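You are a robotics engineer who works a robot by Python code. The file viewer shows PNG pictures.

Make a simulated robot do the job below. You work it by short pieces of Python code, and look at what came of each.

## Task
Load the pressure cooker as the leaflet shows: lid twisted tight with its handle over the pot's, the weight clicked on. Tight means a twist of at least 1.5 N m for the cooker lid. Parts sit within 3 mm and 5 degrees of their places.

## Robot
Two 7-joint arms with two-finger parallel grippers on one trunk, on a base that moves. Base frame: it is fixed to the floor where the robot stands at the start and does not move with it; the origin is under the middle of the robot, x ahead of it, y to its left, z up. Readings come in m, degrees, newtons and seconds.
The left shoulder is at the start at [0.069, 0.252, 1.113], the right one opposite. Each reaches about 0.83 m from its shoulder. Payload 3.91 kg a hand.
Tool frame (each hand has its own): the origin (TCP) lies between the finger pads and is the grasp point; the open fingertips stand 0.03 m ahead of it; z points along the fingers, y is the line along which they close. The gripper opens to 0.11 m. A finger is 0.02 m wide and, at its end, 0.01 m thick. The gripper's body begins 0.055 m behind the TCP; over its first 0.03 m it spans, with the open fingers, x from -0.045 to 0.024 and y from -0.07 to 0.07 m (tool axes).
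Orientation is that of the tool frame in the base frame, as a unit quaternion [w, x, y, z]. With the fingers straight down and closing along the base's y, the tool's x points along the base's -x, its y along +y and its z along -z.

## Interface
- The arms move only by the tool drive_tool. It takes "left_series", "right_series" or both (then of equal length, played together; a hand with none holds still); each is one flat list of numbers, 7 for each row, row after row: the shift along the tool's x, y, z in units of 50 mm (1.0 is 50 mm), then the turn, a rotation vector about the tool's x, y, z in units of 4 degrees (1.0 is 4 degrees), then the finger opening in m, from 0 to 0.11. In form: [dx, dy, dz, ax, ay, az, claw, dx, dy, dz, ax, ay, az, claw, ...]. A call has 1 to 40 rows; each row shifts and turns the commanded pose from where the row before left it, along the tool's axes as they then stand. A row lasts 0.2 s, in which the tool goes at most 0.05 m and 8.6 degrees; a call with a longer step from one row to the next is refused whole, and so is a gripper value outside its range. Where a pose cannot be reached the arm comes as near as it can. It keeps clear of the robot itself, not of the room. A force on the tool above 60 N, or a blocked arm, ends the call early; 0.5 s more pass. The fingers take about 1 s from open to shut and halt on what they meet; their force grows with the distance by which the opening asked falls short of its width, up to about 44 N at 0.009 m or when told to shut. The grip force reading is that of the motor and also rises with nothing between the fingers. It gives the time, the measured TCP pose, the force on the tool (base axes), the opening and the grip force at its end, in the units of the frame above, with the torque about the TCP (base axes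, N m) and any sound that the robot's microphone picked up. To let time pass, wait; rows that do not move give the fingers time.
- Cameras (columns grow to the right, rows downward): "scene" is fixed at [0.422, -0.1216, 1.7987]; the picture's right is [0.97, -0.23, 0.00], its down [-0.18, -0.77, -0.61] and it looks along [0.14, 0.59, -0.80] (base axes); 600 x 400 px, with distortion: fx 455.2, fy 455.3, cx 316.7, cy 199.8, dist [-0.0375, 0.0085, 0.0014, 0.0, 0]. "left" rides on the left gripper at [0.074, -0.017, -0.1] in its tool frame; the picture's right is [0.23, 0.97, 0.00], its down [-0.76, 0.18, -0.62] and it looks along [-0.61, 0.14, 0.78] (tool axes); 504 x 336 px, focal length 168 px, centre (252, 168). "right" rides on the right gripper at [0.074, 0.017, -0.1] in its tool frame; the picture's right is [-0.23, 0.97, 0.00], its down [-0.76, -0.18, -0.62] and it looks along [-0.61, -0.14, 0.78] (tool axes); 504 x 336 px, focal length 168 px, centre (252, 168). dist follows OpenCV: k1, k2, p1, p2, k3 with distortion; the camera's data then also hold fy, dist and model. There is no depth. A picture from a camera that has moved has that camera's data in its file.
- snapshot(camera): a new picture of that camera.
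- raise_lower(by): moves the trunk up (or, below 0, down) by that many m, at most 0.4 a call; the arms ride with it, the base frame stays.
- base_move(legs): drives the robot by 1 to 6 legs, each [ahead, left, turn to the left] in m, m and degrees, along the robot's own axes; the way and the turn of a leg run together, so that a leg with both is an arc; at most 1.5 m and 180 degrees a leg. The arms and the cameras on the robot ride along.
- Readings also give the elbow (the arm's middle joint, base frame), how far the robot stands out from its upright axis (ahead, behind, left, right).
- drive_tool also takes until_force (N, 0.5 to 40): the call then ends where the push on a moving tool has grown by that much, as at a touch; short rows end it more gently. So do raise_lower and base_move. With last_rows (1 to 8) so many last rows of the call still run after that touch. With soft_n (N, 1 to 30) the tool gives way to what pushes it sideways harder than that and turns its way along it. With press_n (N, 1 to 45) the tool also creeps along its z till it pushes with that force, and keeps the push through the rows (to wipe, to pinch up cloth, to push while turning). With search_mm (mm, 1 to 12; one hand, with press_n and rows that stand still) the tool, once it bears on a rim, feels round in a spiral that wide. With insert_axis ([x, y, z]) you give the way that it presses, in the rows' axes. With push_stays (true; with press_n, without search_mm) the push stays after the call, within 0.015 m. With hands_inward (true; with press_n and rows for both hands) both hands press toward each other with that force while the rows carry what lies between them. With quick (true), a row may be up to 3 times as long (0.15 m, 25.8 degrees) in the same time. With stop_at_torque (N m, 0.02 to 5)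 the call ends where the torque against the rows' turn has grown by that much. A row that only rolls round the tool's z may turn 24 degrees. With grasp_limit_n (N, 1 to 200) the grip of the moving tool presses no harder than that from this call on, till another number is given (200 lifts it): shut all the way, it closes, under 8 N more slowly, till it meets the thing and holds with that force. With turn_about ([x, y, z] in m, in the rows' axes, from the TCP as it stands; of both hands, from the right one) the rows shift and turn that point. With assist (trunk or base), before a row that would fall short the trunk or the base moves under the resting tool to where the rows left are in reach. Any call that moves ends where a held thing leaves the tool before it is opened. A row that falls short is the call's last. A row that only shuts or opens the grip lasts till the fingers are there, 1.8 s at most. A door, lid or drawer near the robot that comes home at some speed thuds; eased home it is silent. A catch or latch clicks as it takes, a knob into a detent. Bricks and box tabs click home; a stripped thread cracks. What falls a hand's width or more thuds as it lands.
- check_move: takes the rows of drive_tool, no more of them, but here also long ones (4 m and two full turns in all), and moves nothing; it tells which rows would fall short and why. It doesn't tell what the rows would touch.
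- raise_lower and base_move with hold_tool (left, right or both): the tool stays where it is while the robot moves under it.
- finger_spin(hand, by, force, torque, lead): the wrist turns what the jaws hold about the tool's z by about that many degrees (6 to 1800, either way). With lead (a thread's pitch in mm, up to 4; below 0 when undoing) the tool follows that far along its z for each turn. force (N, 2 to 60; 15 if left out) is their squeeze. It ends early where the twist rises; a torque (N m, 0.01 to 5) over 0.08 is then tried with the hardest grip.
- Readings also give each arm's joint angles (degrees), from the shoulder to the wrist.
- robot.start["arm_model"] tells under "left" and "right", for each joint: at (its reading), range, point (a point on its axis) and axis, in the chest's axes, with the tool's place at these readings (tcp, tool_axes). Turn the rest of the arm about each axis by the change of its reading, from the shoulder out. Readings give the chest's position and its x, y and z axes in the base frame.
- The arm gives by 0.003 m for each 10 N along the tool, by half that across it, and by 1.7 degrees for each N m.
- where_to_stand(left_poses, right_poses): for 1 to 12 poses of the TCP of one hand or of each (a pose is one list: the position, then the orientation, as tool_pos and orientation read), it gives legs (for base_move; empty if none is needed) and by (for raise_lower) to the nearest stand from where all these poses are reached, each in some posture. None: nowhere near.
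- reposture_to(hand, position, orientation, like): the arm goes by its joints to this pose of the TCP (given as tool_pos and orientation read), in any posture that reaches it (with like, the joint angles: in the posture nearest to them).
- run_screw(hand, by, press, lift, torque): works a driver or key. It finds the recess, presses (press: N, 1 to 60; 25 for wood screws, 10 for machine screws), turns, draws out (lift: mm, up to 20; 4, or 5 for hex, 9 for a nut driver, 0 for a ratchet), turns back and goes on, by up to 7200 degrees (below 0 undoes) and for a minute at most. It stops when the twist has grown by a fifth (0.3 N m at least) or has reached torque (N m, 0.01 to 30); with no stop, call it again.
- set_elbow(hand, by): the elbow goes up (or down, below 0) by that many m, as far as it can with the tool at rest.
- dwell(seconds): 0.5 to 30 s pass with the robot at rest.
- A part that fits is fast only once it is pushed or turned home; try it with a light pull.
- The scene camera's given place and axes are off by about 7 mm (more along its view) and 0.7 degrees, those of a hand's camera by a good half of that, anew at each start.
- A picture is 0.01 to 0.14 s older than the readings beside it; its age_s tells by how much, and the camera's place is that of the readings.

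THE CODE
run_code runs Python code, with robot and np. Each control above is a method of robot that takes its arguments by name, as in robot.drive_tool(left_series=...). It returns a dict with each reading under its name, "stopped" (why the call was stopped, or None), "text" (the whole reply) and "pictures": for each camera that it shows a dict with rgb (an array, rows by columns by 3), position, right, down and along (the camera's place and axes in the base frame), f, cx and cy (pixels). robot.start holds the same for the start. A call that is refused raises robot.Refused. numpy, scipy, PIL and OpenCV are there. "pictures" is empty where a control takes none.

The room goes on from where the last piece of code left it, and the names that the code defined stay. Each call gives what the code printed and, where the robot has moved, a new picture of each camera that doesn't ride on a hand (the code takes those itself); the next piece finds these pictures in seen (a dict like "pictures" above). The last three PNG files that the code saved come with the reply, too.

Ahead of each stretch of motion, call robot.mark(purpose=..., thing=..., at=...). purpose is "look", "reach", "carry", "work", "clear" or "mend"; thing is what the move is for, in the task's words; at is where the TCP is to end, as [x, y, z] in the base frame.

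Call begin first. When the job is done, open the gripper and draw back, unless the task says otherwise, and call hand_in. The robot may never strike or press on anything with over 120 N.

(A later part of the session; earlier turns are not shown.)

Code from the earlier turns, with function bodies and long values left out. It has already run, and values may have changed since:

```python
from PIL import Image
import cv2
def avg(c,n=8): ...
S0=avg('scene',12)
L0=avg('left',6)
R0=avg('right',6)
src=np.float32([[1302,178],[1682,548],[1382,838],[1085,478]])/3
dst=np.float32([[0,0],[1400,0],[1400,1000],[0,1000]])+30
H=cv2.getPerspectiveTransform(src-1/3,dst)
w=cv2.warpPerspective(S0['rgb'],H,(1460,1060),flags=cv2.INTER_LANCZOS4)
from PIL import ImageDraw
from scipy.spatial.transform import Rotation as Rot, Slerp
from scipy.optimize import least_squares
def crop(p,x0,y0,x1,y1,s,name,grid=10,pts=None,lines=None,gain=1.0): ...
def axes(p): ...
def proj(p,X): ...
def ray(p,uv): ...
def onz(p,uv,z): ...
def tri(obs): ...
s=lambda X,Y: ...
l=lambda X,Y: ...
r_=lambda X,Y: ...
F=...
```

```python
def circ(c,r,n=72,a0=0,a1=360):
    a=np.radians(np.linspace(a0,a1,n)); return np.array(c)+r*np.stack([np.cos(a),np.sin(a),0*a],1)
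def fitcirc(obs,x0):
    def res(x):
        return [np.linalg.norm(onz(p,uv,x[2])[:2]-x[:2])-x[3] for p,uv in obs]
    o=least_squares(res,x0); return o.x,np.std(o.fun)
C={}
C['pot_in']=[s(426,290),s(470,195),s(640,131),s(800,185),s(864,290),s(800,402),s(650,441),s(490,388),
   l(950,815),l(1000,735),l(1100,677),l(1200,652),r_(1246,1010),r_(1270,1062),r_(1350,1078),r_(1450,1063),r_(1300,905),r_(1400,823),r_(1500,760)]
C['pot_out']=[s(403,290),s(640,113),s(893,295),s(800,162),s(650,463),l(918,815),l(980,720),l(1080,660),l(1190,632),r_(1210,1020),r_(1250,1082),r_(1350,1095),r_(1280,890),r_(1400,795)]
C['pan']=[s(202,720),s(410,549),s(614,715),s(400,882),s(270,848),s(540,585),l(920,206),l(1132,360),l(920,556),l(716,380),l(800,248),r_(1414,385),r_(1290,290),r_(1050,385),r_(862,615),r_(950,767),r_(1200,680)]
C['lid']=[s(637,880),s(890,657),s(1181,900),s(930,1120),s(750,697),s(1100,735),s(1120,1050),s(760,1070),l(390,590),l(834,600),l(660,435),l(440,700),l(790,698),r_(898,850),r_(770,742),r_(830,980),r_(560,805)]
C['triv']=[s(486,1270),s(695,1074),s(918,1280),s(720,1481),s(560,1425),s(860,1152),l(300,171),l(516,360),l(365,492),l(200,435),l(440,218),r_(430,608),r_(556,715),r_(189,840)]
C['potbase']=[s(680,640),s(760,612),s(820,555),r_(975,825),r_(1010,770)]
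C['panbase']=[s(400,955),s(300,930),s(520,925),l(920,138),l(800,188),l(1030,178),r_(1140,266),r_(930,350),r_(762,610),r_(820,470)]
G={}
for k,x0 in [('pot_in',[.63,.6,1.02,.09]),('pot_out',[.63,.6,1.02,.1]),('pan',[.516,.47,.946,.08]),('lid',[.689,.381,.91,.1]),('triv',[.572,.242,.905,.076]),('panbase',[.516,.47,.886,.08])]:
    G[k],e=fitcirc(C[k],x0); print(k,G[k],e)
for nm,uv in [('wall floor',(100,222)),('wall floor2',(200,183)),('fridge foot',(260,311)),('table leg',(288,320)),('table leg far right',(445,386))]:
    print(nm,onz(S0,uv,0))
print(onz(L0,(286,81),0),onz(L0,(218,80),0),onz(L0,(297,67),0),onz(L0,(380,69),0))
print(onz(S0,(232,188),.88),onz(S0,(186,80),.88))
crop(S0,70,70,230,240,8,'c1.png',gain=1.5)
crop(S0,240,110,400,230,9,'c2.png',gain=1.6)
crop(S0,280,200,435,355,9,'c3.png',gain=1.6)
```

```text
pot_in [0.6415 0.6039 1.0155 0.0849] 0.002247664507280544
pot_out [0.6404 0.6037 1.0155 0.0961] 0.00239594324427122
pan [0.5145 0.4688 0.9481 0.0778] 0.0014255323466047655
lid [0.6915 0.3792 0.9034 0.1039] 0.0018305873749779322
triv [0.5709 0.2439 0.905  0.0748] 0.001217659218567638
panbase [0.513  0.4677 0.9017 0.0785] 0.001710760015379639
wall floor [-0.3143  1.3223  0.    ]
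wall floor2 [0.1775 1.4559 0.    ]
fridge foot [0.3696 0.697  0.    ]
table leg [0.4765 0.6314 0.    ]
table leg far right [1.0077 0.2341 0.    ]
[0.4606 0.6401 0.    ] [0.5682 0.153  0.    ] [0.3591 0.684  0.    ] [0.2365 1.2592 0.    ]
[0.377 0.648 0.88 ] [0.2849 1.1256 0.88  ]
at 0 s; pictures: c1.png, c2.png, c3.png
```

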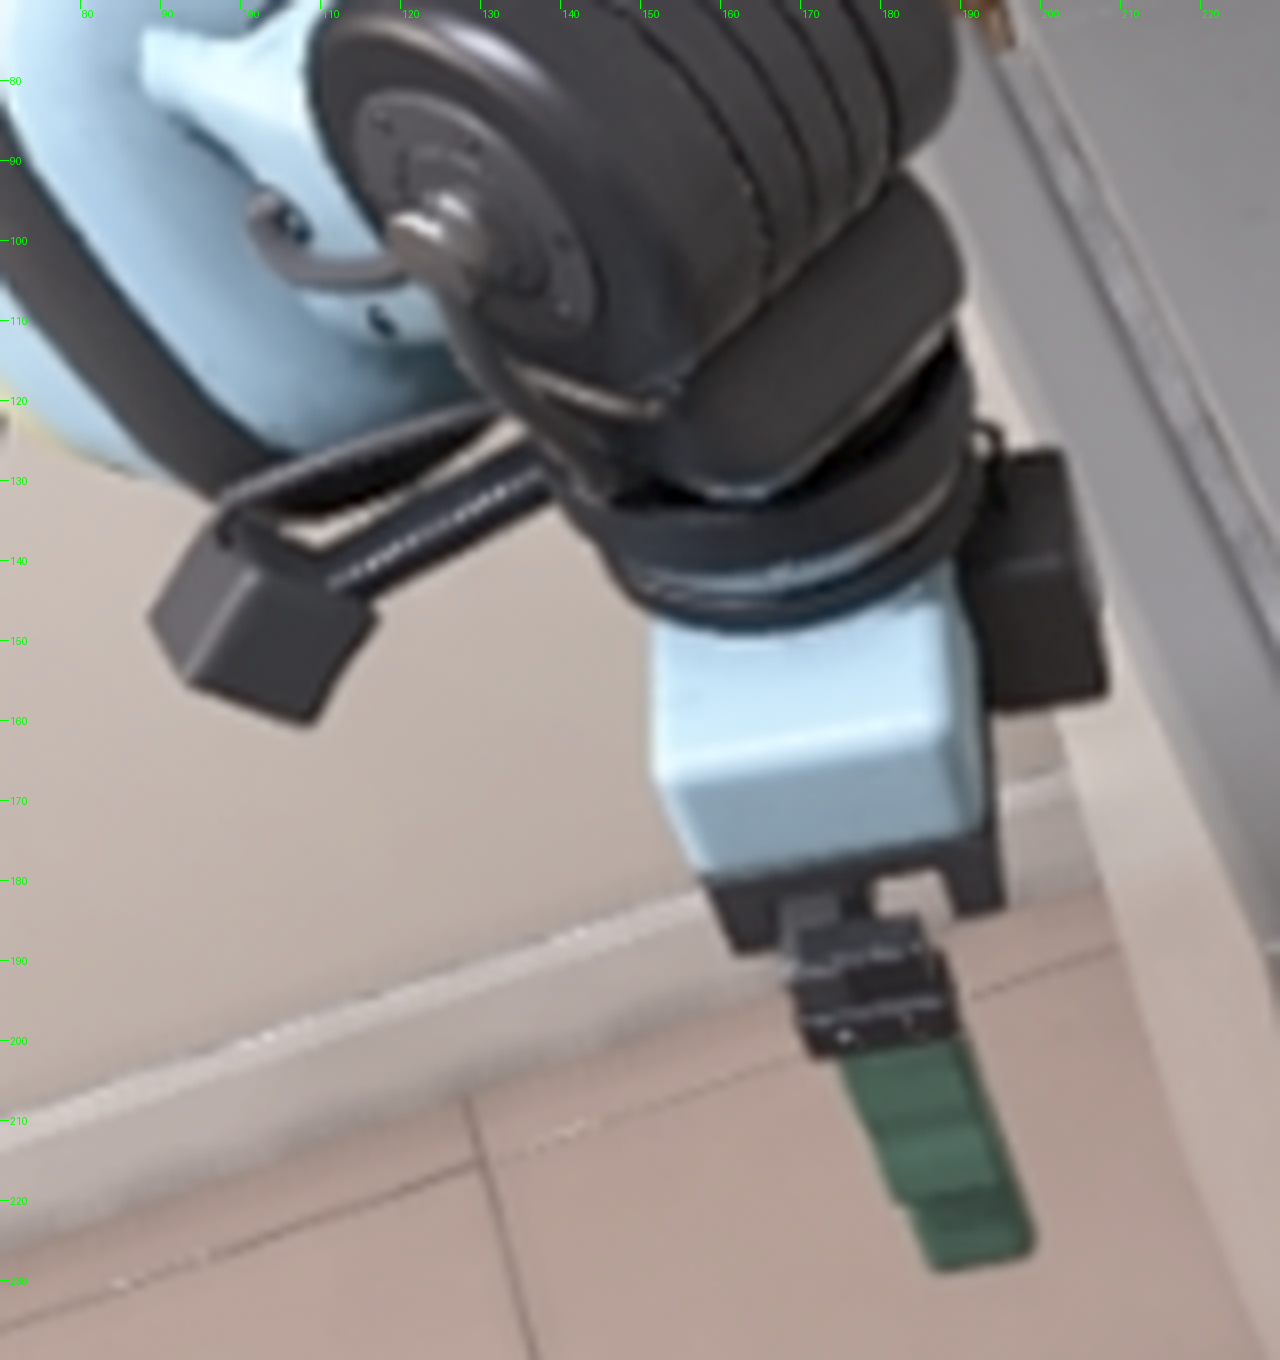

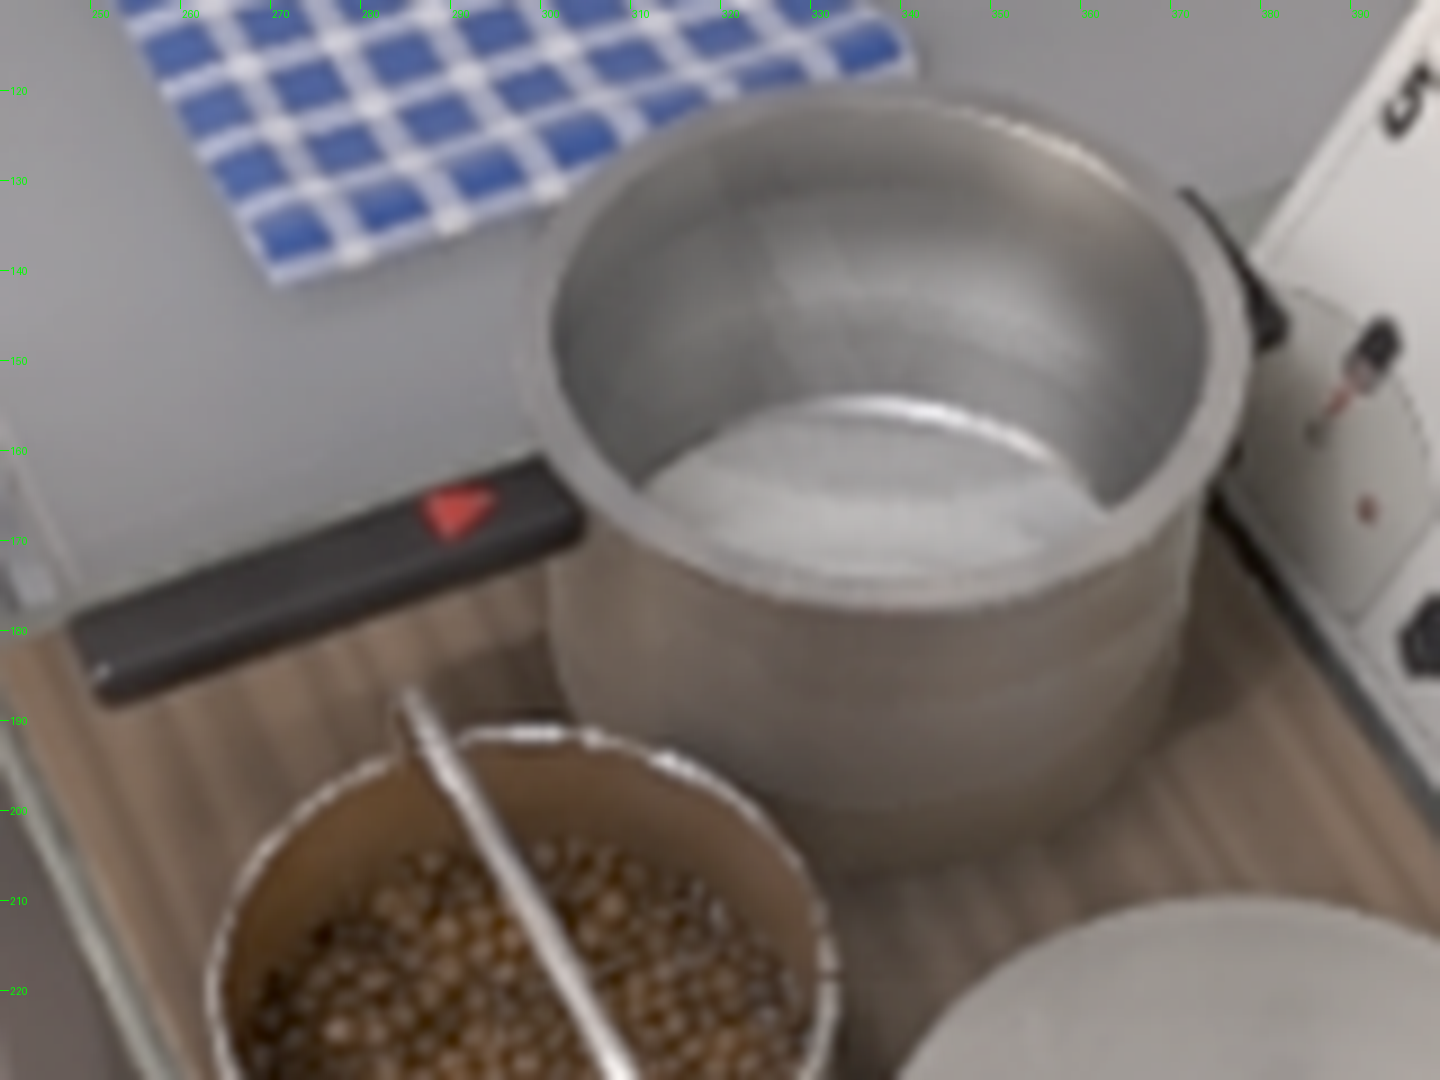

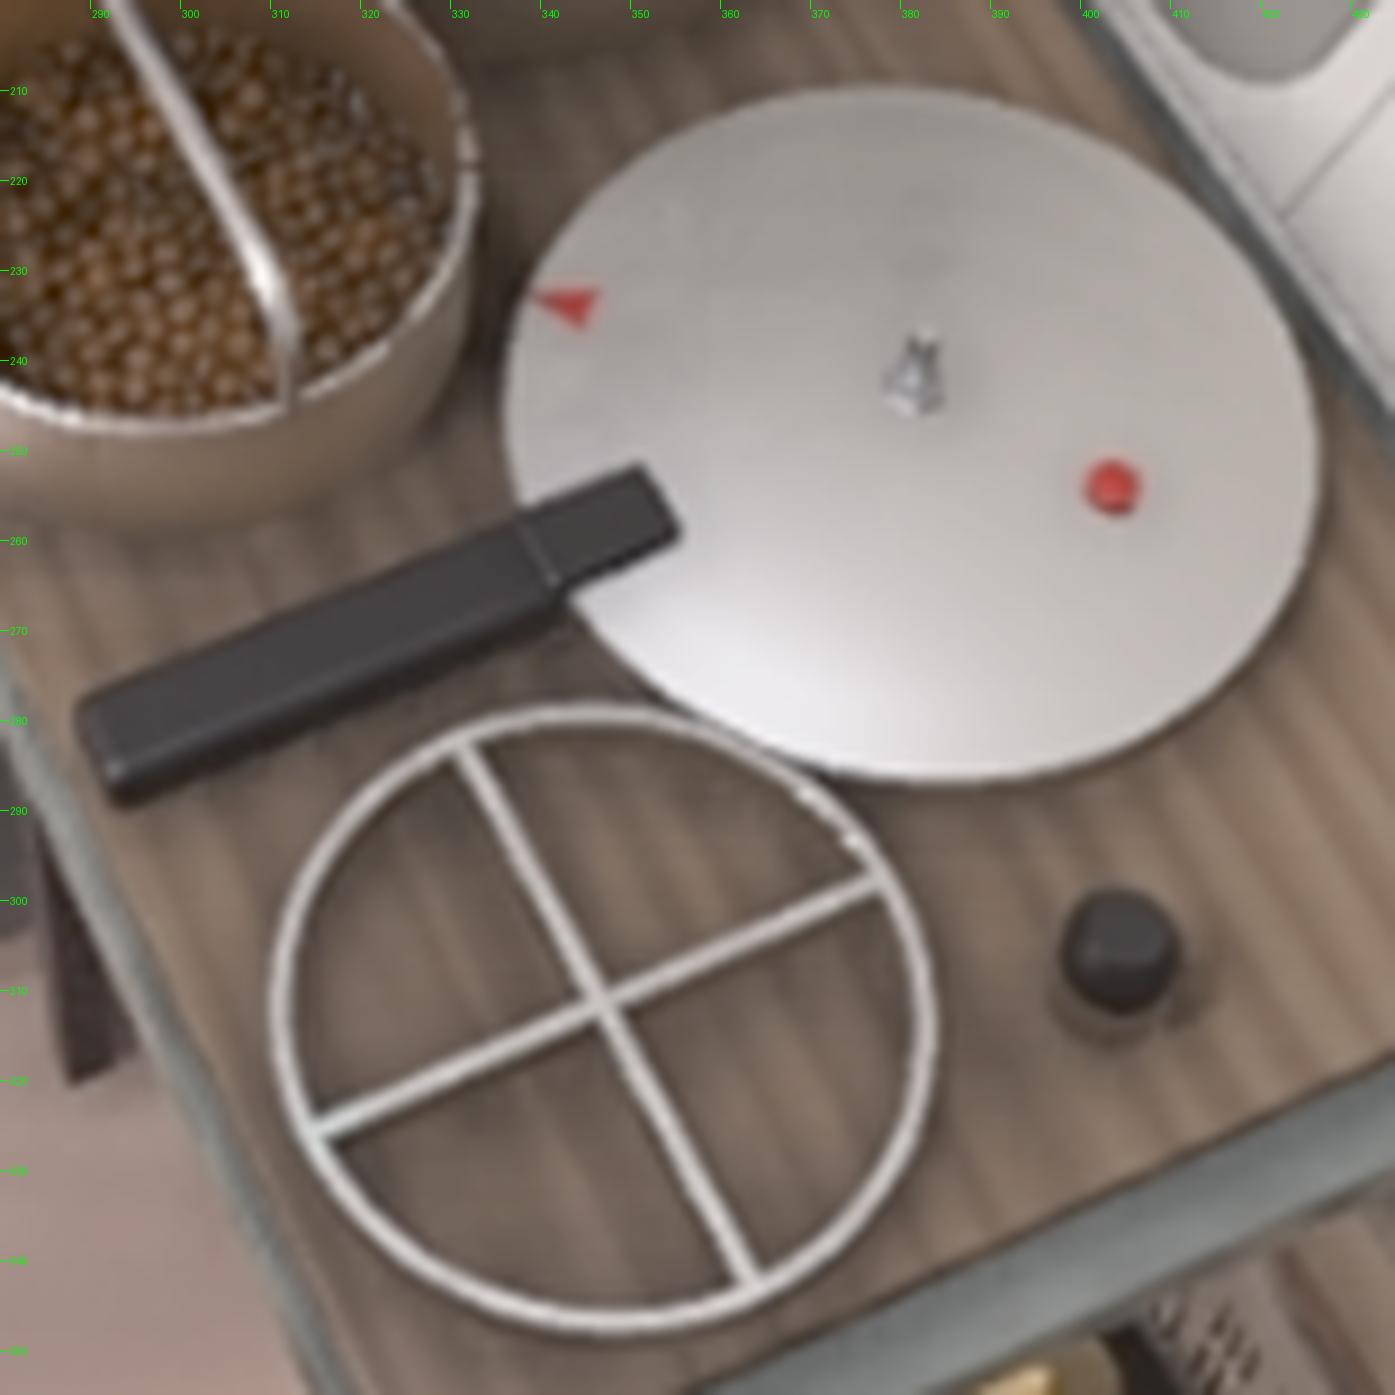

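```python
def Rdown(psi): return Rot.from_euler('z',psi,degrees=True).as_matrix()@np.diag([-1.,1,-1])
def q2R(q): return Rot.from_quat([q[1],q[2],q[3],q[0]]).as_matrix()
def R2q(R):
    q=Rot.from_matrix(R).as_quat(); return [q[3],q[0],q[1],q[2]]
TH=11.8
U=np.array([np.cos(np.radians(TH)),np.sin(np.radians(TH)),0]); V=np.array([-U[1],U[0],0]); Z=np.array([0,0,1.])
pot=np.array([.641,.604,0])
pose=lambda p,R:[float(x) for x in list(p)+R2q(R)]
rp=[pose([.586,.246,.925],Rdown(TH)),pose(pot+.015*U+.93*Z,Rdown(TH)),pose(pot+.015*U+1.08*Z,Rdown(TH)),
    pose([.5145,.469,.99],Rdown(TH+90)),pose(pot+1.15*Z,Rdown(TH+90)),pose([.575,.355,.925],Rdown(TH)),
    pose(pot-.083*U-.083*V+1.04*Z,Rdown(TH+45)),pose([.69,.225,.93],Rdown(TH))]
pit=np.radians(30); zl=-V*np.cos(pit)-Z*np.sin(pit); yl=U; Rl=np.array([np.cross(yl,zl),yl,zl]).T
lp=[pose(pot-.195*U+.015*V+.99*Z-.03*zl,Rl)]
print(Rl)
w=robot.where_to_stand(left_poses=lp,right_poses=rp); print(w)
w=robot.where_to_stand(right_poses=rp); print(w)
AM=robot.start['arm_model']
def fk(h,q):
    m=AM[h]; R=np.eye(3); t=np.zeros(3); pts=[]
    for i in range(7):
        p=np.array(m['point'][i]); a=np.array(m['axis'][i]); a=a/np.linalg.norm(a)
        pts.append(R@p+t)
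        Ri=Rot.from_rotvec(a*np.radians(q[i]-m['at'][i])).as_matrix()
        t=R@(p-Ri@p)+t; R=R@Ri
    return R@np.array(m['tcp'])+t, R@np.array(m['tool_axes']).T, np.array(pts)
cp=np.array(robot.start['chest position']); cR=np.array(robot.start['chest axes']).T
for h in ['left','right']:
    p,R,pts=fk(h,AM[h]['at']); print(cp+cR@p,'\n',cR@R)
    p,R,pts=fk(h,[0,0,0,2,0,0,0]); print(pts,p)
```

```text
[[-0.1022  0.9789  0.1771]
 [ 0.4894  0.2045 -0.8477]
 [-0.866   0.     -0.5   ]]
{'stopped': None, 'text': 'legs: [[0.15, 0.45, 0.0], [0.0, 0.0, 30.0]]\nby: 0.1', 'legs': [[0.15, 0.45, 0.0], [0.0, 0.0, 30.0]], 'by': 0.1, 'pictures': {}}
{'stopped': None, 'text': 'legs: [[0.15, 0.45, 0.0], [0.0, 0.0, 30.0]]\nby: 0.1', 'legs': [[0.15, 0.45, 0.0], [0.0, 0.0, 30.0]], 'by': 0.1, 'pictures': {}}
[0.3326 0.3539 1.2638] 
 [[-1.0001 -0.0002  0.    ]
 [-0.0002  1.      0.0001]
 [ 0.      0.0001 -1.0001]]
[[ 0.02    0.182   0.    ]
 [ 0.02    0.252   0.    ]
 [ 0.02    0.252  -0.0999]
 [ 0.05    0.252  -0.3328]
 [ 0.0235  0.252  -0.4322]
 [ 0.0307  0.2519 -0.6409]
 [ 0.0326  0.2519 -0.6959]] [ 0.0374  0.2519 -0.8309]
[0.3645 0.0303 1.2675] 
 [[-1.     -0.0007  0.0016]
 [-0.0007  1.     -0.0001]
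 [-0.0016 -0.0001 -1.    ]]
[[ 0.02   -0.182   0.    ]
 [ 0.02   -0.252   0.    ]
 [ 0.02   -0.252  -0.0998]
 [ 0.05   -0.252  -0.3328]
 [ 0.0235 -0.252  -0.4321]
 [ 0.0307 -0.252  -0.6409]
 [ 0.0327 -0.252  -0.6959]] [ 0.0374 -0.252  -0.8309]
at 0 s; pictures: scene
```

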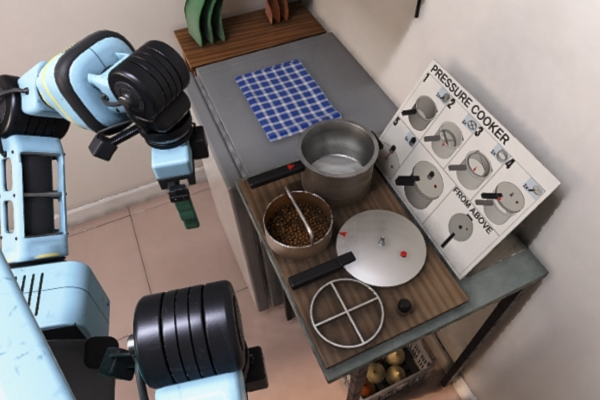

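```python
def chest_for(x,y,hd,dz,dx=0.0,pitch=28.8):
    Rb=Rot.from_euler('z',hd,degrees=True).as_matrix()
    return np.array([x,y,0])+Rb@np.array([.05+dx,0,1.124+dz]), Rb@Rot.from_euler('y',pitch,degrees=True).as_matrix()
def ik(h,p,R,ch,q0,ez=None):
    cp,cR=ch; rg=np.array(AM[h]['range'])
    def res(q):
        pp,RR,pts=fk(h,q)
        e=list((cp+cR@pp-p)*1000)+list(Rot.from_matrix((cR@RR)@R.T).as_rotvec()*300)+list((q-q0)*0.003)
        if ez is not None: e.append(((cp+cR@pts[3])[2]-ez)*8)
        return e
    o=least_squares(res,np.clip(q0,rg[:,0]+1,rg[:,1]-1),bounds=(rg[:,0],rg[:,1]),max_nfev=60)
    pp,RR,pts=fk(h,o.x)
    return o.x,np.linalg.norm(o.fun[:6]),cp+cR@pts[3],cp+cR@pts[5]
for st in [(0.11,0.44,32,0.08,-.02,20)]:
    ch=chest_for(*st); print(st)
    q=np.array(AM['right']['at'])
    for P_ in rp+[pose([.5145,.469,.99],Rdown(TH-90)),pose(pot+1.15*Z,Rdown(TH-90)),pose([.572,.26,.925],Rdown(TH+90)),pose(pot+.015*V+.93*Z,Rdown(TH+90))]:
        qq,e,el,wr=ik('right',np.array(P_[:3]),q2R(P_[3:]),ch,q,ez=P_[2]+.25)
        print(np.round(P_[:3],2),np.round(qq),round(e,1),el)
    qq,e,el,wr=ik('left',np.array(lp[0][:3]),Rl,ch,np.array(AM['left']['at']),ez=1.2); print('L',np.round(qq),e,el,wr)
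```

```text
(0.11, 0.44, 32, 0.08, -0.02, 20)
[0.59 0.25 0.92] [ 125.   95. -121.  133. -102.   79. -120.] 0.0 [ 0.4639 -0.0296  1.1816]
[0.66 0.61 0.93] [ 108.   28. -100.   83.  -91.   79. -104.] 0.0 [0.6141 0.3071 1.18  ]
[0.66 0.61 1.08] [ 137.   24. -119.   83.  -63.   77. -110.] 0.0 [0.587  0.3115 1.3271]
[0.51 0.47 0.99] [ 122.   49. -107.  132.  -89.   79. -168.] 0.0 [0.6087 0.181  1.2392]
[0.64 0.6  1.15] [ 110.   26.  -65.   95.  -90.  115. -172.] 69.2 [0.6131 0.3144 1.2083]
[0.57 0.36 0.92] [ 102.   73.  -99.  131. -102.   80. -100.] 0.0 [0.5527 0.0533 1.1764]
[0.58 0.51 1.04] [ 133.   44. -112.  117.  -78.   78. -136.] 0.0 [0.6028 0.2037 1.2883]
[0.69 0.22 0.93] [ 107.   88. -100.  111.  -95.   77. -136.] 0.0 [ 0.4971 -0.0059  1.1893]
[0.51 0.47 0.99] [ 122.   49. -107.  132.  -89.   79.   12.] 0.0 [0.6087 0.1811 1.2393]
[0.64 0.6  1.15] [ 146.   22. -122.   83.  -54.   81.  -22.] 0.0 [0.564  0.3068 1.3726]
[0.57 0.26 0.92] [ 139.   73. -147.  143. -115.   73. -172.] 79.8 [0.5438 0.0433 1.2289]
[0.64 0.62 0.93] [ 120.   24. -118.   97.  -90.   65. -172.] 56.9 [0.6084 0.3243 1.2398]
L [ -54.  147.   50.  120. -164.  -20. -122.] 53.55667088005708 [0.1741 0.9682 1.2598] [0.3588 0.7887 1.0896]
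at 0 s; pictures: none, as the robot has not moved
```

```python
def interp(p0,R0,p1,R1,n):
    sl=Slerp([0,1],Rot.from_matrix([R0,R1])); return [(p0+(p1-p0)*t,sl(t).as_matrix()) for t in np.linspace(0,1,n+1)[1:]]
def simpath(h,st,way,q=None):
    ch=chest_for(*st); q=np.array(AM[h]['at']) if q is None else q
    pp,RR,_=fk(h,q); p=ch[0]+ch[1]@pp; R=ch[1]@RR
    for p1,R1 in way:
        em=0
        for a,b in interp(p,R,np.array(p1),R1,10):
            q,e,el,wr=ik(h,a,b,ch,q); em=max(e,em)
        p,R=np.array(p1),R1
        print(h,np.round(p,2),np.round(q),round(em,1),el)
def Rwedge(pitch,yaw,flip=False):
    d=Rot.from_euler('z',yaw,degrees=True).as_matrix(); pit=np.radians(pitch)
    zl=d@(-V*np.cos(pit)-Z*np.sin(pit)); yl=d@U*(-1 if flip else 1); return np.array([np.cross(yl,zl),yl,zl]).T
st=(0.14,0.356,24,0,0,28.8)
for sg in (-90,90):
  for flip in (False,True):
    print(sg,flip)
    Rw=Rwedge(35,0,flip)
    simpath('left',st,[([.5145,.469,.99],Rdown(TH+sg)),([.5145,.469,1.14],Rdown(TH+sg)),(pot+1.14*Z,Rdown(TH+sg)),(pot+1.01*Z,Rdown(TH+sg)),(pot+1.1*Z,Rdown(TH+sg)),(pot-.195*U+.015*V+.99*Z-.03*Rw[:,2],Rw)])
simpath('right',st,[([.586,.246,.925],Rdown(TH)),([.586,.246,1.08],Rdown(TH)),(pot+.015*U+1.08*Z,Rdown(TH)),(pot+.015*U+.93*Z,Rdown(TH)),(pot+.015*U+1.08*Z,Rdown(TH)),([.575,.355,.925],Rdown(TH)),(pot-.083*U-.083*V+1.04*Z,Rdown(TH+45)),(pot-.118*U+1.04*Z,Rdown(TH)),([.69,.225,.93],Rdown(TH)),(pot+1.1*Z,Rdown(TH))])
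```

```text
-90 False
left [0.51 0.47 0.99] [ -51.  147.   91.  133.  -87.   77. -172.] 143.3 [0.3014 0.8746 1.1666]
left [0.51 0.47 1.14] [ -36.  147.  101.  127.  -66.   83. -172.] 160.1 [0.2772 0.8644 1.2452]
left [0.64 0.6  1.14] [ -43.  147.  100.  117.  -81.   89. -172.] 210.4 [0.2904 0.8701 1.2111]
left [0.64 0.6  1.01] [ -47.  147.   84.  122.  -96.   76. -172.] 207.7 [0.2979 0.8732 1.1838]
left [0.64 0.6  1.1 ] [ -44.  147.   95.  119.  -85.   85. -172.] 202.4 [0.2932 0.8711 1.2028]
left [0.44 0.6  1.01] [ -11.  142.   27.  127. -164.  -35. -112.] 181.8 [0.1957 0.8694 1.3066]
-90 True
left [0.51 0.47 0.99] [ -51.  147.   91.  133.  -87.   77. -172.] 143.3 [0.3014 0.8746 1.1666]
left [0.51 0.47 1.14] [ -36.  147.  101.  127.  -66.   83. -172.] 160.1 [0.2772 0.8644 1.2452]
left [0.64 0.6  1.14] [ -43.  147.  100.  117.  -81.   89. -172.] 210.4 [0.2904 0.8701 1.2111]
left [0.64 0.6  1.01] [ -47.  147.   84.  122.  -96.   76. -172.] 207.7 [0.2979 0.8732 1.1838]
left [0.64 0.6  1.1 ] [ -44.  147.   95.  119.  -85.   85. -172.] 202.4 [0.2932 0.8711 1.2028]
left [0.44 0.6  1.01] [  45.  147.   66.  144. -164.  -29. -172.] 410.8 [-0.0287  0.73    1.4004]
90 False
left [0.51 0.47 0.99] [-50. 147.  90. 125. -80.  77. -10.] 126.7 [0.3008 0.8743 1.17  ]
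left [0.51 0.47 1.14] [-27. 147.  90. 117. -57.  80. -17.] 133.1 [0.2598 0.8561 1.2791]
left [0.64 0.6  1.14] [-37. 147.  90.  96. -69.  88. -37.] 129.7 [0.282  0.866  1.2353]
left [0.64 0.6  1.01] [-51. 147.  90. 101. -82.  83. -34.] 121.1 [0.3017 0.8747 1.1648]
left [0.64 0.6  1.1 ] [-41. 147.  90.  98. -73.  86. -36.] 116.8 [0.2894 0.8693 1.2153]
left [0.44 0.6  1.01] [  -8.  147.   22.  127. -154.  -37. -121.] 85.6 [0.2049 0.849  1.3268]
90 True
left [0.51 0.47 0.99] [-50. 147.  90. 125. -80.  77. -10.] 126.7 [0.3008 0.8743 1.17  ]
left [0.51 0.47 1.14] [-27. 147.  90. 117. -57.  80. -17.] 133.1 [0.2598 0.8561 1.2791]
left [0.64 0.6  1.14] [-37. 147.  90.  96. -69.  88. -37.] 129.7 [0.282  0.866  1.2353]
left [0.64 0.6  1.01] [-51. 147.  90. 101. -82.  83. -34.] 121.1 [0.3017 0.8747 1.1648]
left [0.64 0.6  1.1 ] [-41. 147.  90.  98. -73.  86. -36.] 116.8 [0.2894 0.8693 1.2153]
left [0.44 0.6  1.01] [-66. 120.  96. 127. -53.  50. -49.] 90.6 [0.1643 0.9412 1.1013]
right [0.59 0.25 0.92] [ 115.   69.  -86.  136.  -90.   92. -101.] 0.0 [ 0.5601 -0.0615  1.107 ]
right [0.59 0.25 1.08] [133.  64. -74. 128. -67. 108. -99.] 0.0 [ 0.5701 -0.0432  1.1633]
right [0.66 0.61 1.08] [ 133.   -1.  -84.   55.  -81.  103. -110.] 0.0 [0.584  0.3155 1.1985]
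right [0.66 0.61 0.93] [ 120.    3.  -91.   64.  -89.   90. -106.] 0.0 [0.6029 0.3029 1.1202]
right [0.66 0.61 1.08] [ 133.   -1.  -84.   55.  -81.  103. -110.] 0.0 [0.584  0.3155 1.1985]
right [0.57 0.36 0.92] [119.  47. -90. 127. -90.  90. -87.] 0.0 [0.622  0.0499 1.1136]
right [0.58 0.51 1.04] [ 128.   19.  -82.   99.  -79.  100. -131.] 0.0 [0.629  0.2072 1.1717]
right [0.53 0.58 1.04] [131.   6. -85.  90. -77.  96. -82.] 0.0 [0.6025 0.2836 1.19  ]
right [0.69 0.22 0.93] [ 120.   68.  -91.  116.  -89.   90. -120.] 0.0 [ 0.564  -0.0568  1.1181]
right [0.64 0.6  1.1 ] [ 136.   -0.  -85.   58.  -78.  103. -108.] 0.0 [0.5815 0.3107 1.2143]
at 0 s; pictures: none, as the robot has not moved
```

```python
st=(0.12,0.42,30,0,0,28.8)
simpath('right',st,[([.586,.246,.925],Rdown(TH)),([.586,.246,1.08],Rdown(TH)),(pot+.015*U+1.08*Z,Rdown(TH)),(pot+.015*U+.93*Z,Rdown(TH)),(pot+.015*U+1.08*Z,Rdown(TH)),([.5145,.469,.99],Rdown(TH-90)),([.5145,.469,1.14],Rdown(TH-90)),(pot+1.14*Z,Rdown(TH-90)),([.575,.355,.925],Rdown(TH)),(pot-.083*U-.083*V+1.04*Z,Rdown(TH+45)),(pot-.118*U+1.04*Z,Rdown(TH)),([.69,.225,.93],Rdown(TH)),(pot+1.1*Z,Rdown(TH))])
ch=chest_for(*st)
for pitch,yaw in [(20,0),(30,20),(20,30)]:
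  for flip in (False,True):
    Rw=Rwedge(pitch,yaw,flip)
    for q0 in ([70,50,-50,100,0,30,-50],[24,124,46,104,-43,112,-140]):
        q,e,el,wr=ik('left',pot-.195*U+.015*V+.99*Z-.03*Rw[:,2],Rw,ch,np.array(q0,float)); print(pitch,yaw,flip,np.round(q),round(e,1),el,wr)
crop(R0,120,0,380,80,5,'c1.png')
```

```text
right [0.59 0.25 0.92] [ 114.   92.  -85.  139.  -90.   90. -115.] 0.0 [ 0.485  -0.0457  1.1155]
right [0.59 0.25 1.08] [ 131.   85.  -69.  131.  -66.  114. -111.] 0.0 [ 0.515  -0.0231  1.1364]
right [0.66 0.61 1.08] [ 130.   21.  -80.   78.  -82.  106. -103.] 0.0 [0.6223 0.3129 1.1827]
right [0.66 0.61 0.93] [ 117.   24.  -87.   85.  -92.   93. -101.] 0.0 [0.6324 0.2995 1.1068]
right [0.66 0.61 1.08] [ 130.   21.  -80.   78.  -82.  106. -103.] 0.0 [0.6223 0.3129 1.1827]
right [0.51 0.47 0.99] [127.  44. -86. 131. -79.  93.  16.] 0.0 [0.6322 0.1847 1.1555]
right [0.51 0.47 1.14] [142.  40. -75. 118. -59. 106.  13.] 0.0 [0.6152 0.1948 1.2303]
right [0.64 0.6  1.14] [139.  20. -83.  75. -75. 108. -12.] 0.0 [0.6087 0.3146 1.2278]
right [0.57 0.36 0.92] [115.  70. -85. 136. -90.  92. -95.] 0.0 [0.5799 0.0464 1.1068]
right [0.58 0.51 1.04] [ 126.   39.  -78.  114.  -78.  103. -130.] 0.0 [0.6351 0.2116 1.1569]
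right [0.53 0.58 1.04] [130.  25. -83. 108. -76.  98. -77.] 0.0 [0.6273 0.2929 1.1791]
right [0.69 0.22 0.93] [ 118.   87.  -88.  117.  -90.   91. -132.] 0.0 [ 0.5115 -0.0268  1.1146]
right [0.64 0.6  1.1 ] [ 134.   21.  -83.   80.  -78.  105. -101.] 0.0 [0.6181 0.3085 1.2037]
20 0 False [ 146.   33. -132.  120.   25.   31.   59.] 0.0 [0.2028 0.9476 1.229 ] [0.4048 0.7812 1.0652]
20 0 False [ -34.  147.   48.  120. -155.  -32. -122.] 0.0 [0.2032 0.9468 1.2302] [0.4048 0.7812 1.0653]
20 0 True [ 98.  43. -75. 120. -53.  44. -53.] 0.0 [0.1666 0.974  1.0282] [0.4048 0.7812 1.0653]
20 0 True [ -40.  143.   55.  120.   11.   29. -109.] 0.0 [0.1945 0.9618 1.2011] [0.4048 0.7812 1.0653]
30 20 False [ 95.  43. -68. 135.  83. -46.  -1.] 0.0 [0.1606 0.9739 1.0205] [0.3466 0.7408 1.1   ]
30 20 False [ -25.  146.   48.  135.  -99.   -4. -163.] 0.0 [0.1807 0.9399 1.2676] [0.3467 0.7408 1.1   ]
30 20 True [ 95.  43. -67. 135. -97.  46.  -2.] 0.0 [0.1607 0.9733 1.0185] [0.3466 0.7407 1.1   ]
30 20 True [-29. 144.  51. 135.   7.   1. -90.] 0.0 [0.1773 0.9506 1.2503] [0.3466 0.7408 1.1   ]
20 30 False [ 83.  45. -63. 142.  59. -40.  14.] 0.0 [0.1283 0.9665 0.9757] [0.3092 0.733  1.0652]
20 30 False [ -66.  131.   83.  142. -141.   22. -136.] 0.0 [0.1441 0.9925 1.0908] [0.3093 0.733  1.0653]
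20 30 True [  81.   44.  -61.  142. -120.   41.   13.] 0.0 [0.1276 0.9626 0.9675] [0.3092 0.7329 1.0653]
20 30 True [-44. 136.  60. 142.  -5. -16. -85.] 0.0 [0.1632 0.9812 1.1764] [0.3092 0.7329 1.0653]
at 0 s; pictures: c1.png
```

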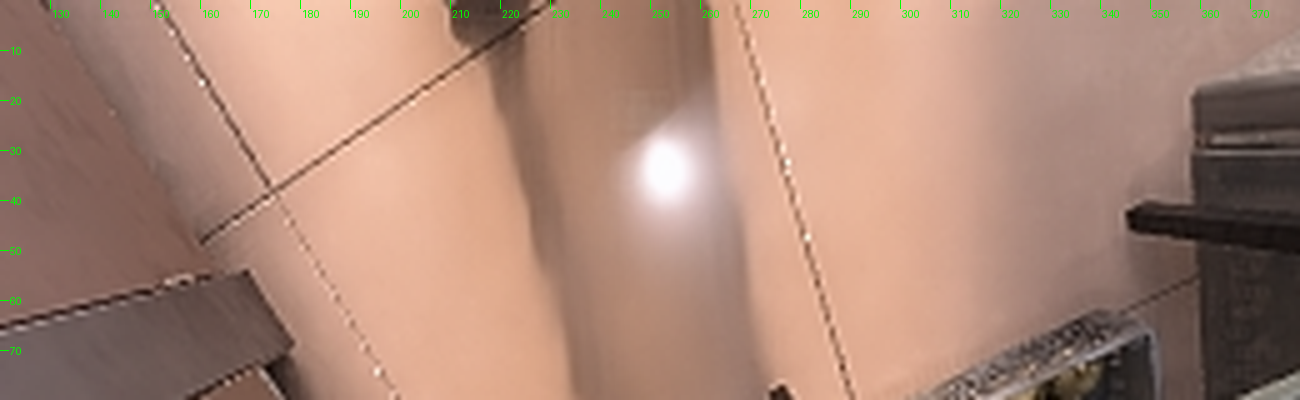

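```python
LOG={}
def keep(name,p,r=None,hand=None):
    p=dict(p); p['hand']=hand
    if r is not None: p['r']={k:v for k,v in r.items() if k not in('pictures','text','arm_model')}
    LOG[name]=p; return p
S0=keep('S0',S0,robot.start); L0=keep('L0',L0,robot.start,'left'); R0=keep('R0',R0,robot.start,'right')
th=27.; d=np.array([.112,.392]); c,s_=np.cos(np.radians(th/2)),np.sin(np.radians(th/2))
leg=np.array([c*d[0]+s_*d[1],-s_*d[0]+c*d[1]])/np.sinc(th/360)
end=np.array([.115,.39,0])+Rot.from_euler('z',th,degrees=True).apply([.3603,.033,1.265])
robot.mark(purpose='reach',thing='trivet',at=[float(x) for x in end])
last=robot.base_move(legs=[[float(leg[0]),float(leg[1]),th]]); print(last['text'])
def shots(i,cams=('scene','left','right'),n=5):
    return [keep(c[0].upper()+str(i),avg(c,n),last,None if c=='scene' else c) for c in cams]
S1,L1,R1=shots(1)
crop(L1,0,0,504,336,3,'c1.png',grid=20); crop(R1,0,0,504,336,3,'c2.png',grid=20)
```

```text
t: 3.6
left_tool_pos: [0.2503, 0.8603, 1.2612]
left_orientation: [0.001, -0.23, 0.973, -0.001]
left_contact_force: [-0.4, -1.3, -1.0]
left_ft_torque: [-0.01, 0.01, -0.03]
left_gripper_width: 0.1102
left_grasp_force: 0.1
left_joint angles: [24.0, 124.2, 45.8, 104.1, -43.3, 112.3, -140.2]
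left_elbow: [-0.0223, 0.9017, 1.3144]
right_tool_pos: [0.4233, 0.5848, 1.266]
right_orientation: [0.001, -0.232, 0.973, 0.0]
right_contact_force: [0.4, 1.0, 0.2]
right_ft_torque: [0.04, -0.03, -0.01]
right_gripper_width: 0.1098
right_grasp_force: 0.0
right_joint angles: [153.3, 2.8, -69.1, 78.6, -57.2, 115.2, -90.2]
right_elbow: [0.5215, 0.3329, 1.3118]
trunk travel left (down, up): [-0.377, 0.137]
robot x, y, heading: [0.115, 0.3941, 26.8]
stands out: [0.427, 0.299, 0.596, 0.317]
chest position: [0.1592, 0.4178, 1.1222]
chest axes: [[0.7827, 0.394, -0.4818], [-0.4499, 0.8931, -0.0005], [0.4301, 0.2171, 0.8763]]
at 4 s; pictures: scene, c1.png, c2.png
```

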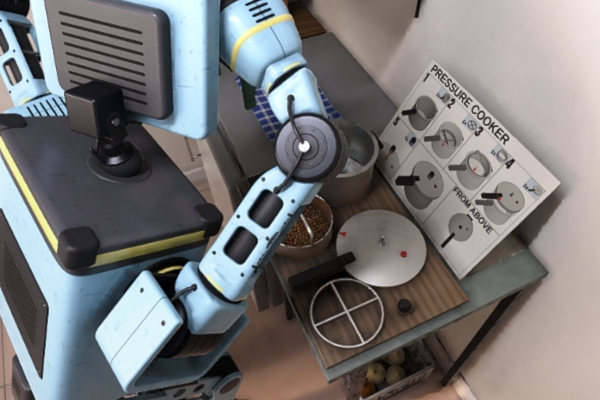

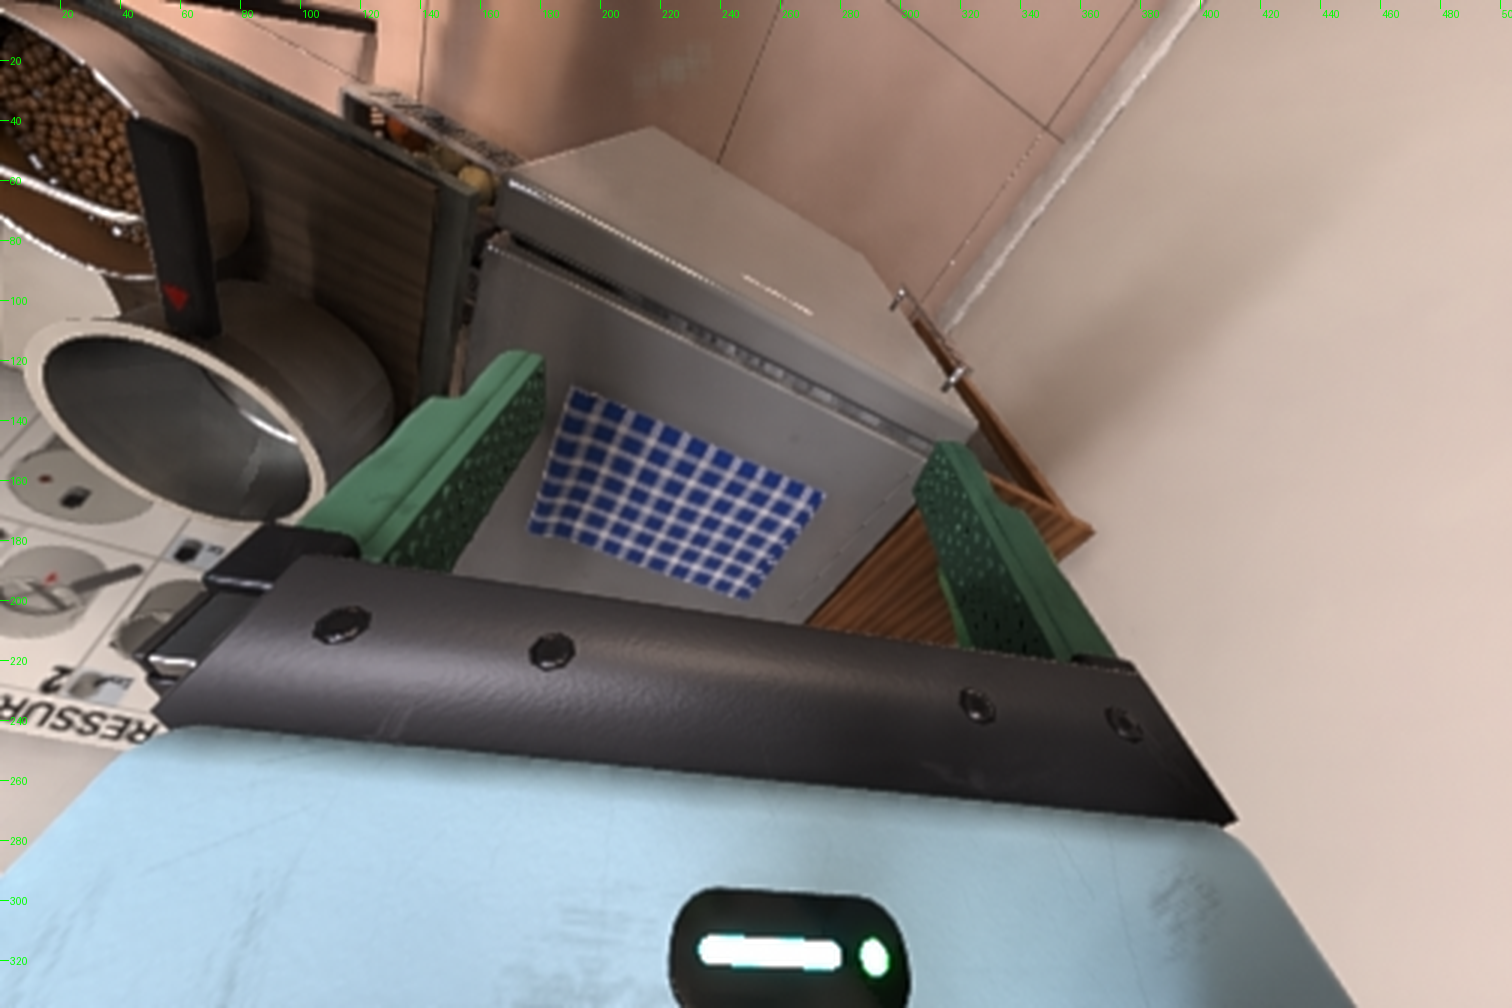

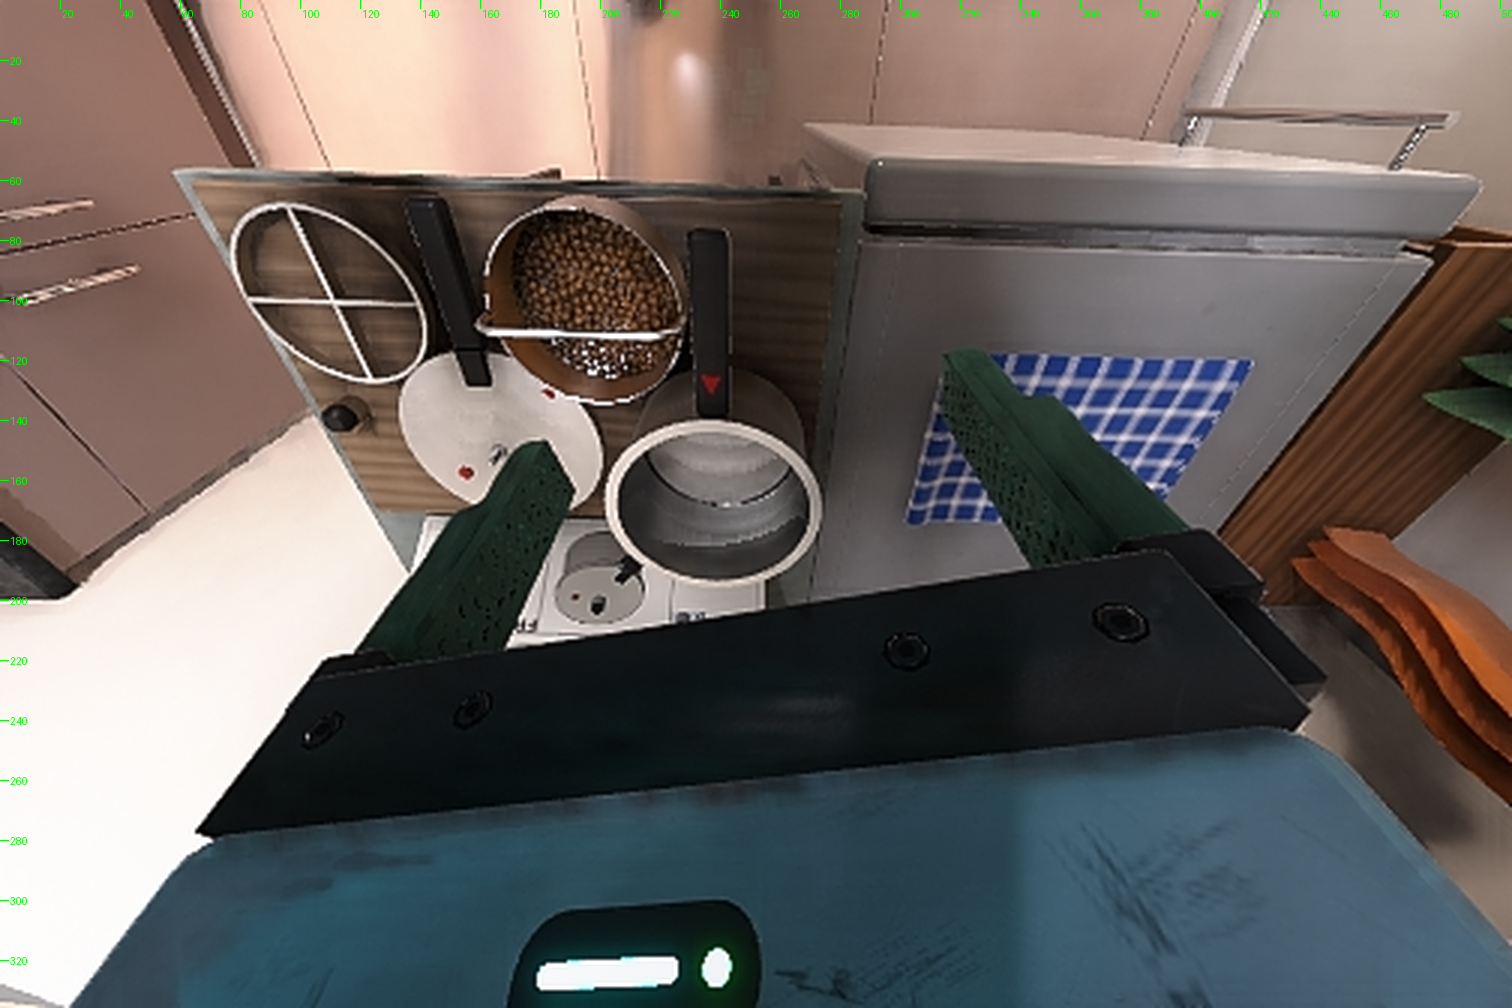

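```python
from scipy.interpolate import BSpline
def cur(h): return np.array(last[h+'_tool_pos'],float), q2R(last[h+'_orientation'])
def path(p0,R0_,way,R1,v=0.2,w=30,n=None,rot=(0,1),nmin=3):
    pts=np.array([p0]+[np.array(x,float) for x in way]); k=min(2,len(pts)-1); m=len(pts)
    sp=BSpline(np.r_[[0]*k,np.linspace(0,1,m-k+1),[1]*k],pts,k)
    X=sp(np.linspace(0,1,400)); sL=np.r_[0,np.cumsum(np.linalg.norm(np.diff(X,axis=0),axis=1))]
    ang=np.degrees(Rot.from_matrix(R0_.T@R1).magnitude())
    if n is None: n=int(min(40,max(nmin,np.ceil(max(sL[-1]/v,ang/w/(rot[1]-rot[0]))/0.2/0.75))))
    t=(np.arange(n)+.5)/n; vel=np.minimum(1,np.minimum(t,1-t)/0.25); f=np.cumsum(vel)/vel.sum()
    sl=Slerp([0,1],Rot.from_matrix([R0_,R1]))
    return [(np.array([np.interp(a*sL[-1],sL,X[:,i]) for i in range(3)]),sl(float(np.clip((a-rot[0])/(rot[1]-rot[0]),0,1))).as_matrix(),a) for a in f]
def rows_of(p,R,poses,g):
    out=[]
    for (p1,R1,a) in poses:
        out+=list(R.T@(p1-p)/0.05)+list(np.degrees(Rot.from_matrix(R.T@R1).as_rotvec())/4)+[g(a) if callable(g) else g]
        p,R=p1,R1
    return [float(x) for x in out]
GR={'left':0.11,'right':0.11}
def plan(h,way,Rt=None,g=None,gwin=(0,0.7),**kw):
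    p,R=cur(h); Rt=R if Rt is None else Rt; g0=GR[h]; g1=g0 if g is None else g
    return rows_of(p,R,path(p,R,way,Rt,**kw),lambda a:g0+(g1-g0)*float(np.clip((a-gwin[0])/(gwin[1]-gwin[0]),0,1)))
def show(hs=('right',)):
    print('t',last['t'],'stopped',last['stopped'])
    for h in hs:
        p,R=cur(h)
        print(h,p,'yaw %.2f'%np.degrees(np.arctan2(-R[0,1],R[1,1])),'z',R[:,2],'F',last[h+'_contact_force'],'T',last[h+'_ft_torque'],'w',last[h+'_gripper_width'],'g',last[h+'_grasp_force'],'\n  q',last[h+'_joint angles'],'el',last[h+'_elbow'])
    for ln in last['text'].split('\n'):
        if not ln.startswith(('t:','left_','right_','trunk','robot x','stands','chest')): print('  >',ln)
def drive(right=None,left=None,**kw):
    global last
    a={}
    if right is not None: a['right_series']=right; GR['right']=right[-1]
    if left is not None: a['left_series']=left; GR['left']=left[-1]
    last=robot.drive_tool(**a,**kw); show([h for h,x in (('right',right),('left',left)) if x is not None]); return last
def mark(purpose,thing,at): robot.mark(purpose=purpose,thing=thing,at=[float(x) for x in at])
tg=np.array([.571,.243,1.0])+.016*U
rows=plan('right',[tg+[0,0,.1],tg],Rdown(TH),g=0.04)
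ck=robot.check_move(right_series=rows); print(len(rows)//7,ck['text'])
```

```text
16 right hand would fall short: row 6, 7, 8, 9, 10, 11 (row 6: the arm would meet the robot's body; short by 0.023 m and 1.0 degrees; another posture of the arm reaches the last pose; with assist the robot looks for a place from which the rows are in reach)
at 4 s; pictures: scene
```

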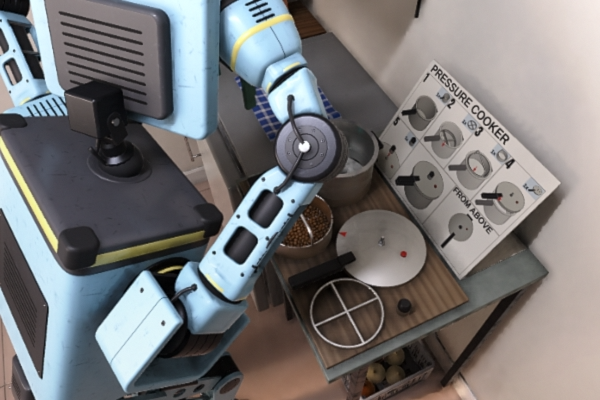

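```python
for via in ([.53,.53,1.16],[.58,.55,1.17],[.55,.55,1.13],[.62,.55,1.15]):
    rows=plan('right',[via,tg+[0.01,0.02,.08],tg],Rdown(TH),g=0.04)
    ck=robot.check_move(right_series=rows+[0,0,1.6,0,0,0,.04]); print(via,len(rows)//7,ck['text'])
```

```text
[0.53, 0.53, 1.16] 17 every row is in reach
[0.58, 0.55, 1.17] 18 every row is in reach
[0.55, 0.55, 1.13] 17 every row is in reach
[0.62, 0.55, 1.15] 18 every row is in reach
at 4 s; pictures: scene
```

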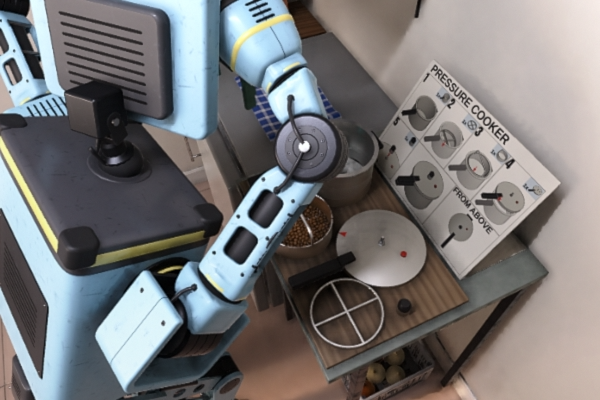

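```python
tg=np.array([.571,.243,0.985])+.016*U
rows=plan('right',[[.54,.53,1.16],tg+[0.005,0.01,.09],tg],Rdown(TH),g=0.035)
mark('reach','trivet',tg)
drive(rows)
S2,R2=shots(2,('scene','right'))
crop(R2,0,0,504,336,3,'c2.png',grid=20)
crop(R1,55,50,295,205,7,'c1.png',grid=10,gain=1.3)
```

```text
t 7.4 stopped None
right [0.5871 0.2461 0.9841] yaw 11.82 z [-0.0042  0.0016 -1.    ] F [0.1, 0.1, -0.3] T [0.0, -0.02, 0.01] w 0.0351 g 0.1 
  q [128.5, 79.8, -87.3, 133.2, -80.1, 97.7, -111.0] el [0.5105, -0.0508, 1.1297]
  > right joints allow a turn about the tool's z of: [280.0, -60.0]
at 7 s; pictures: scene, c2.png, c1.png
```

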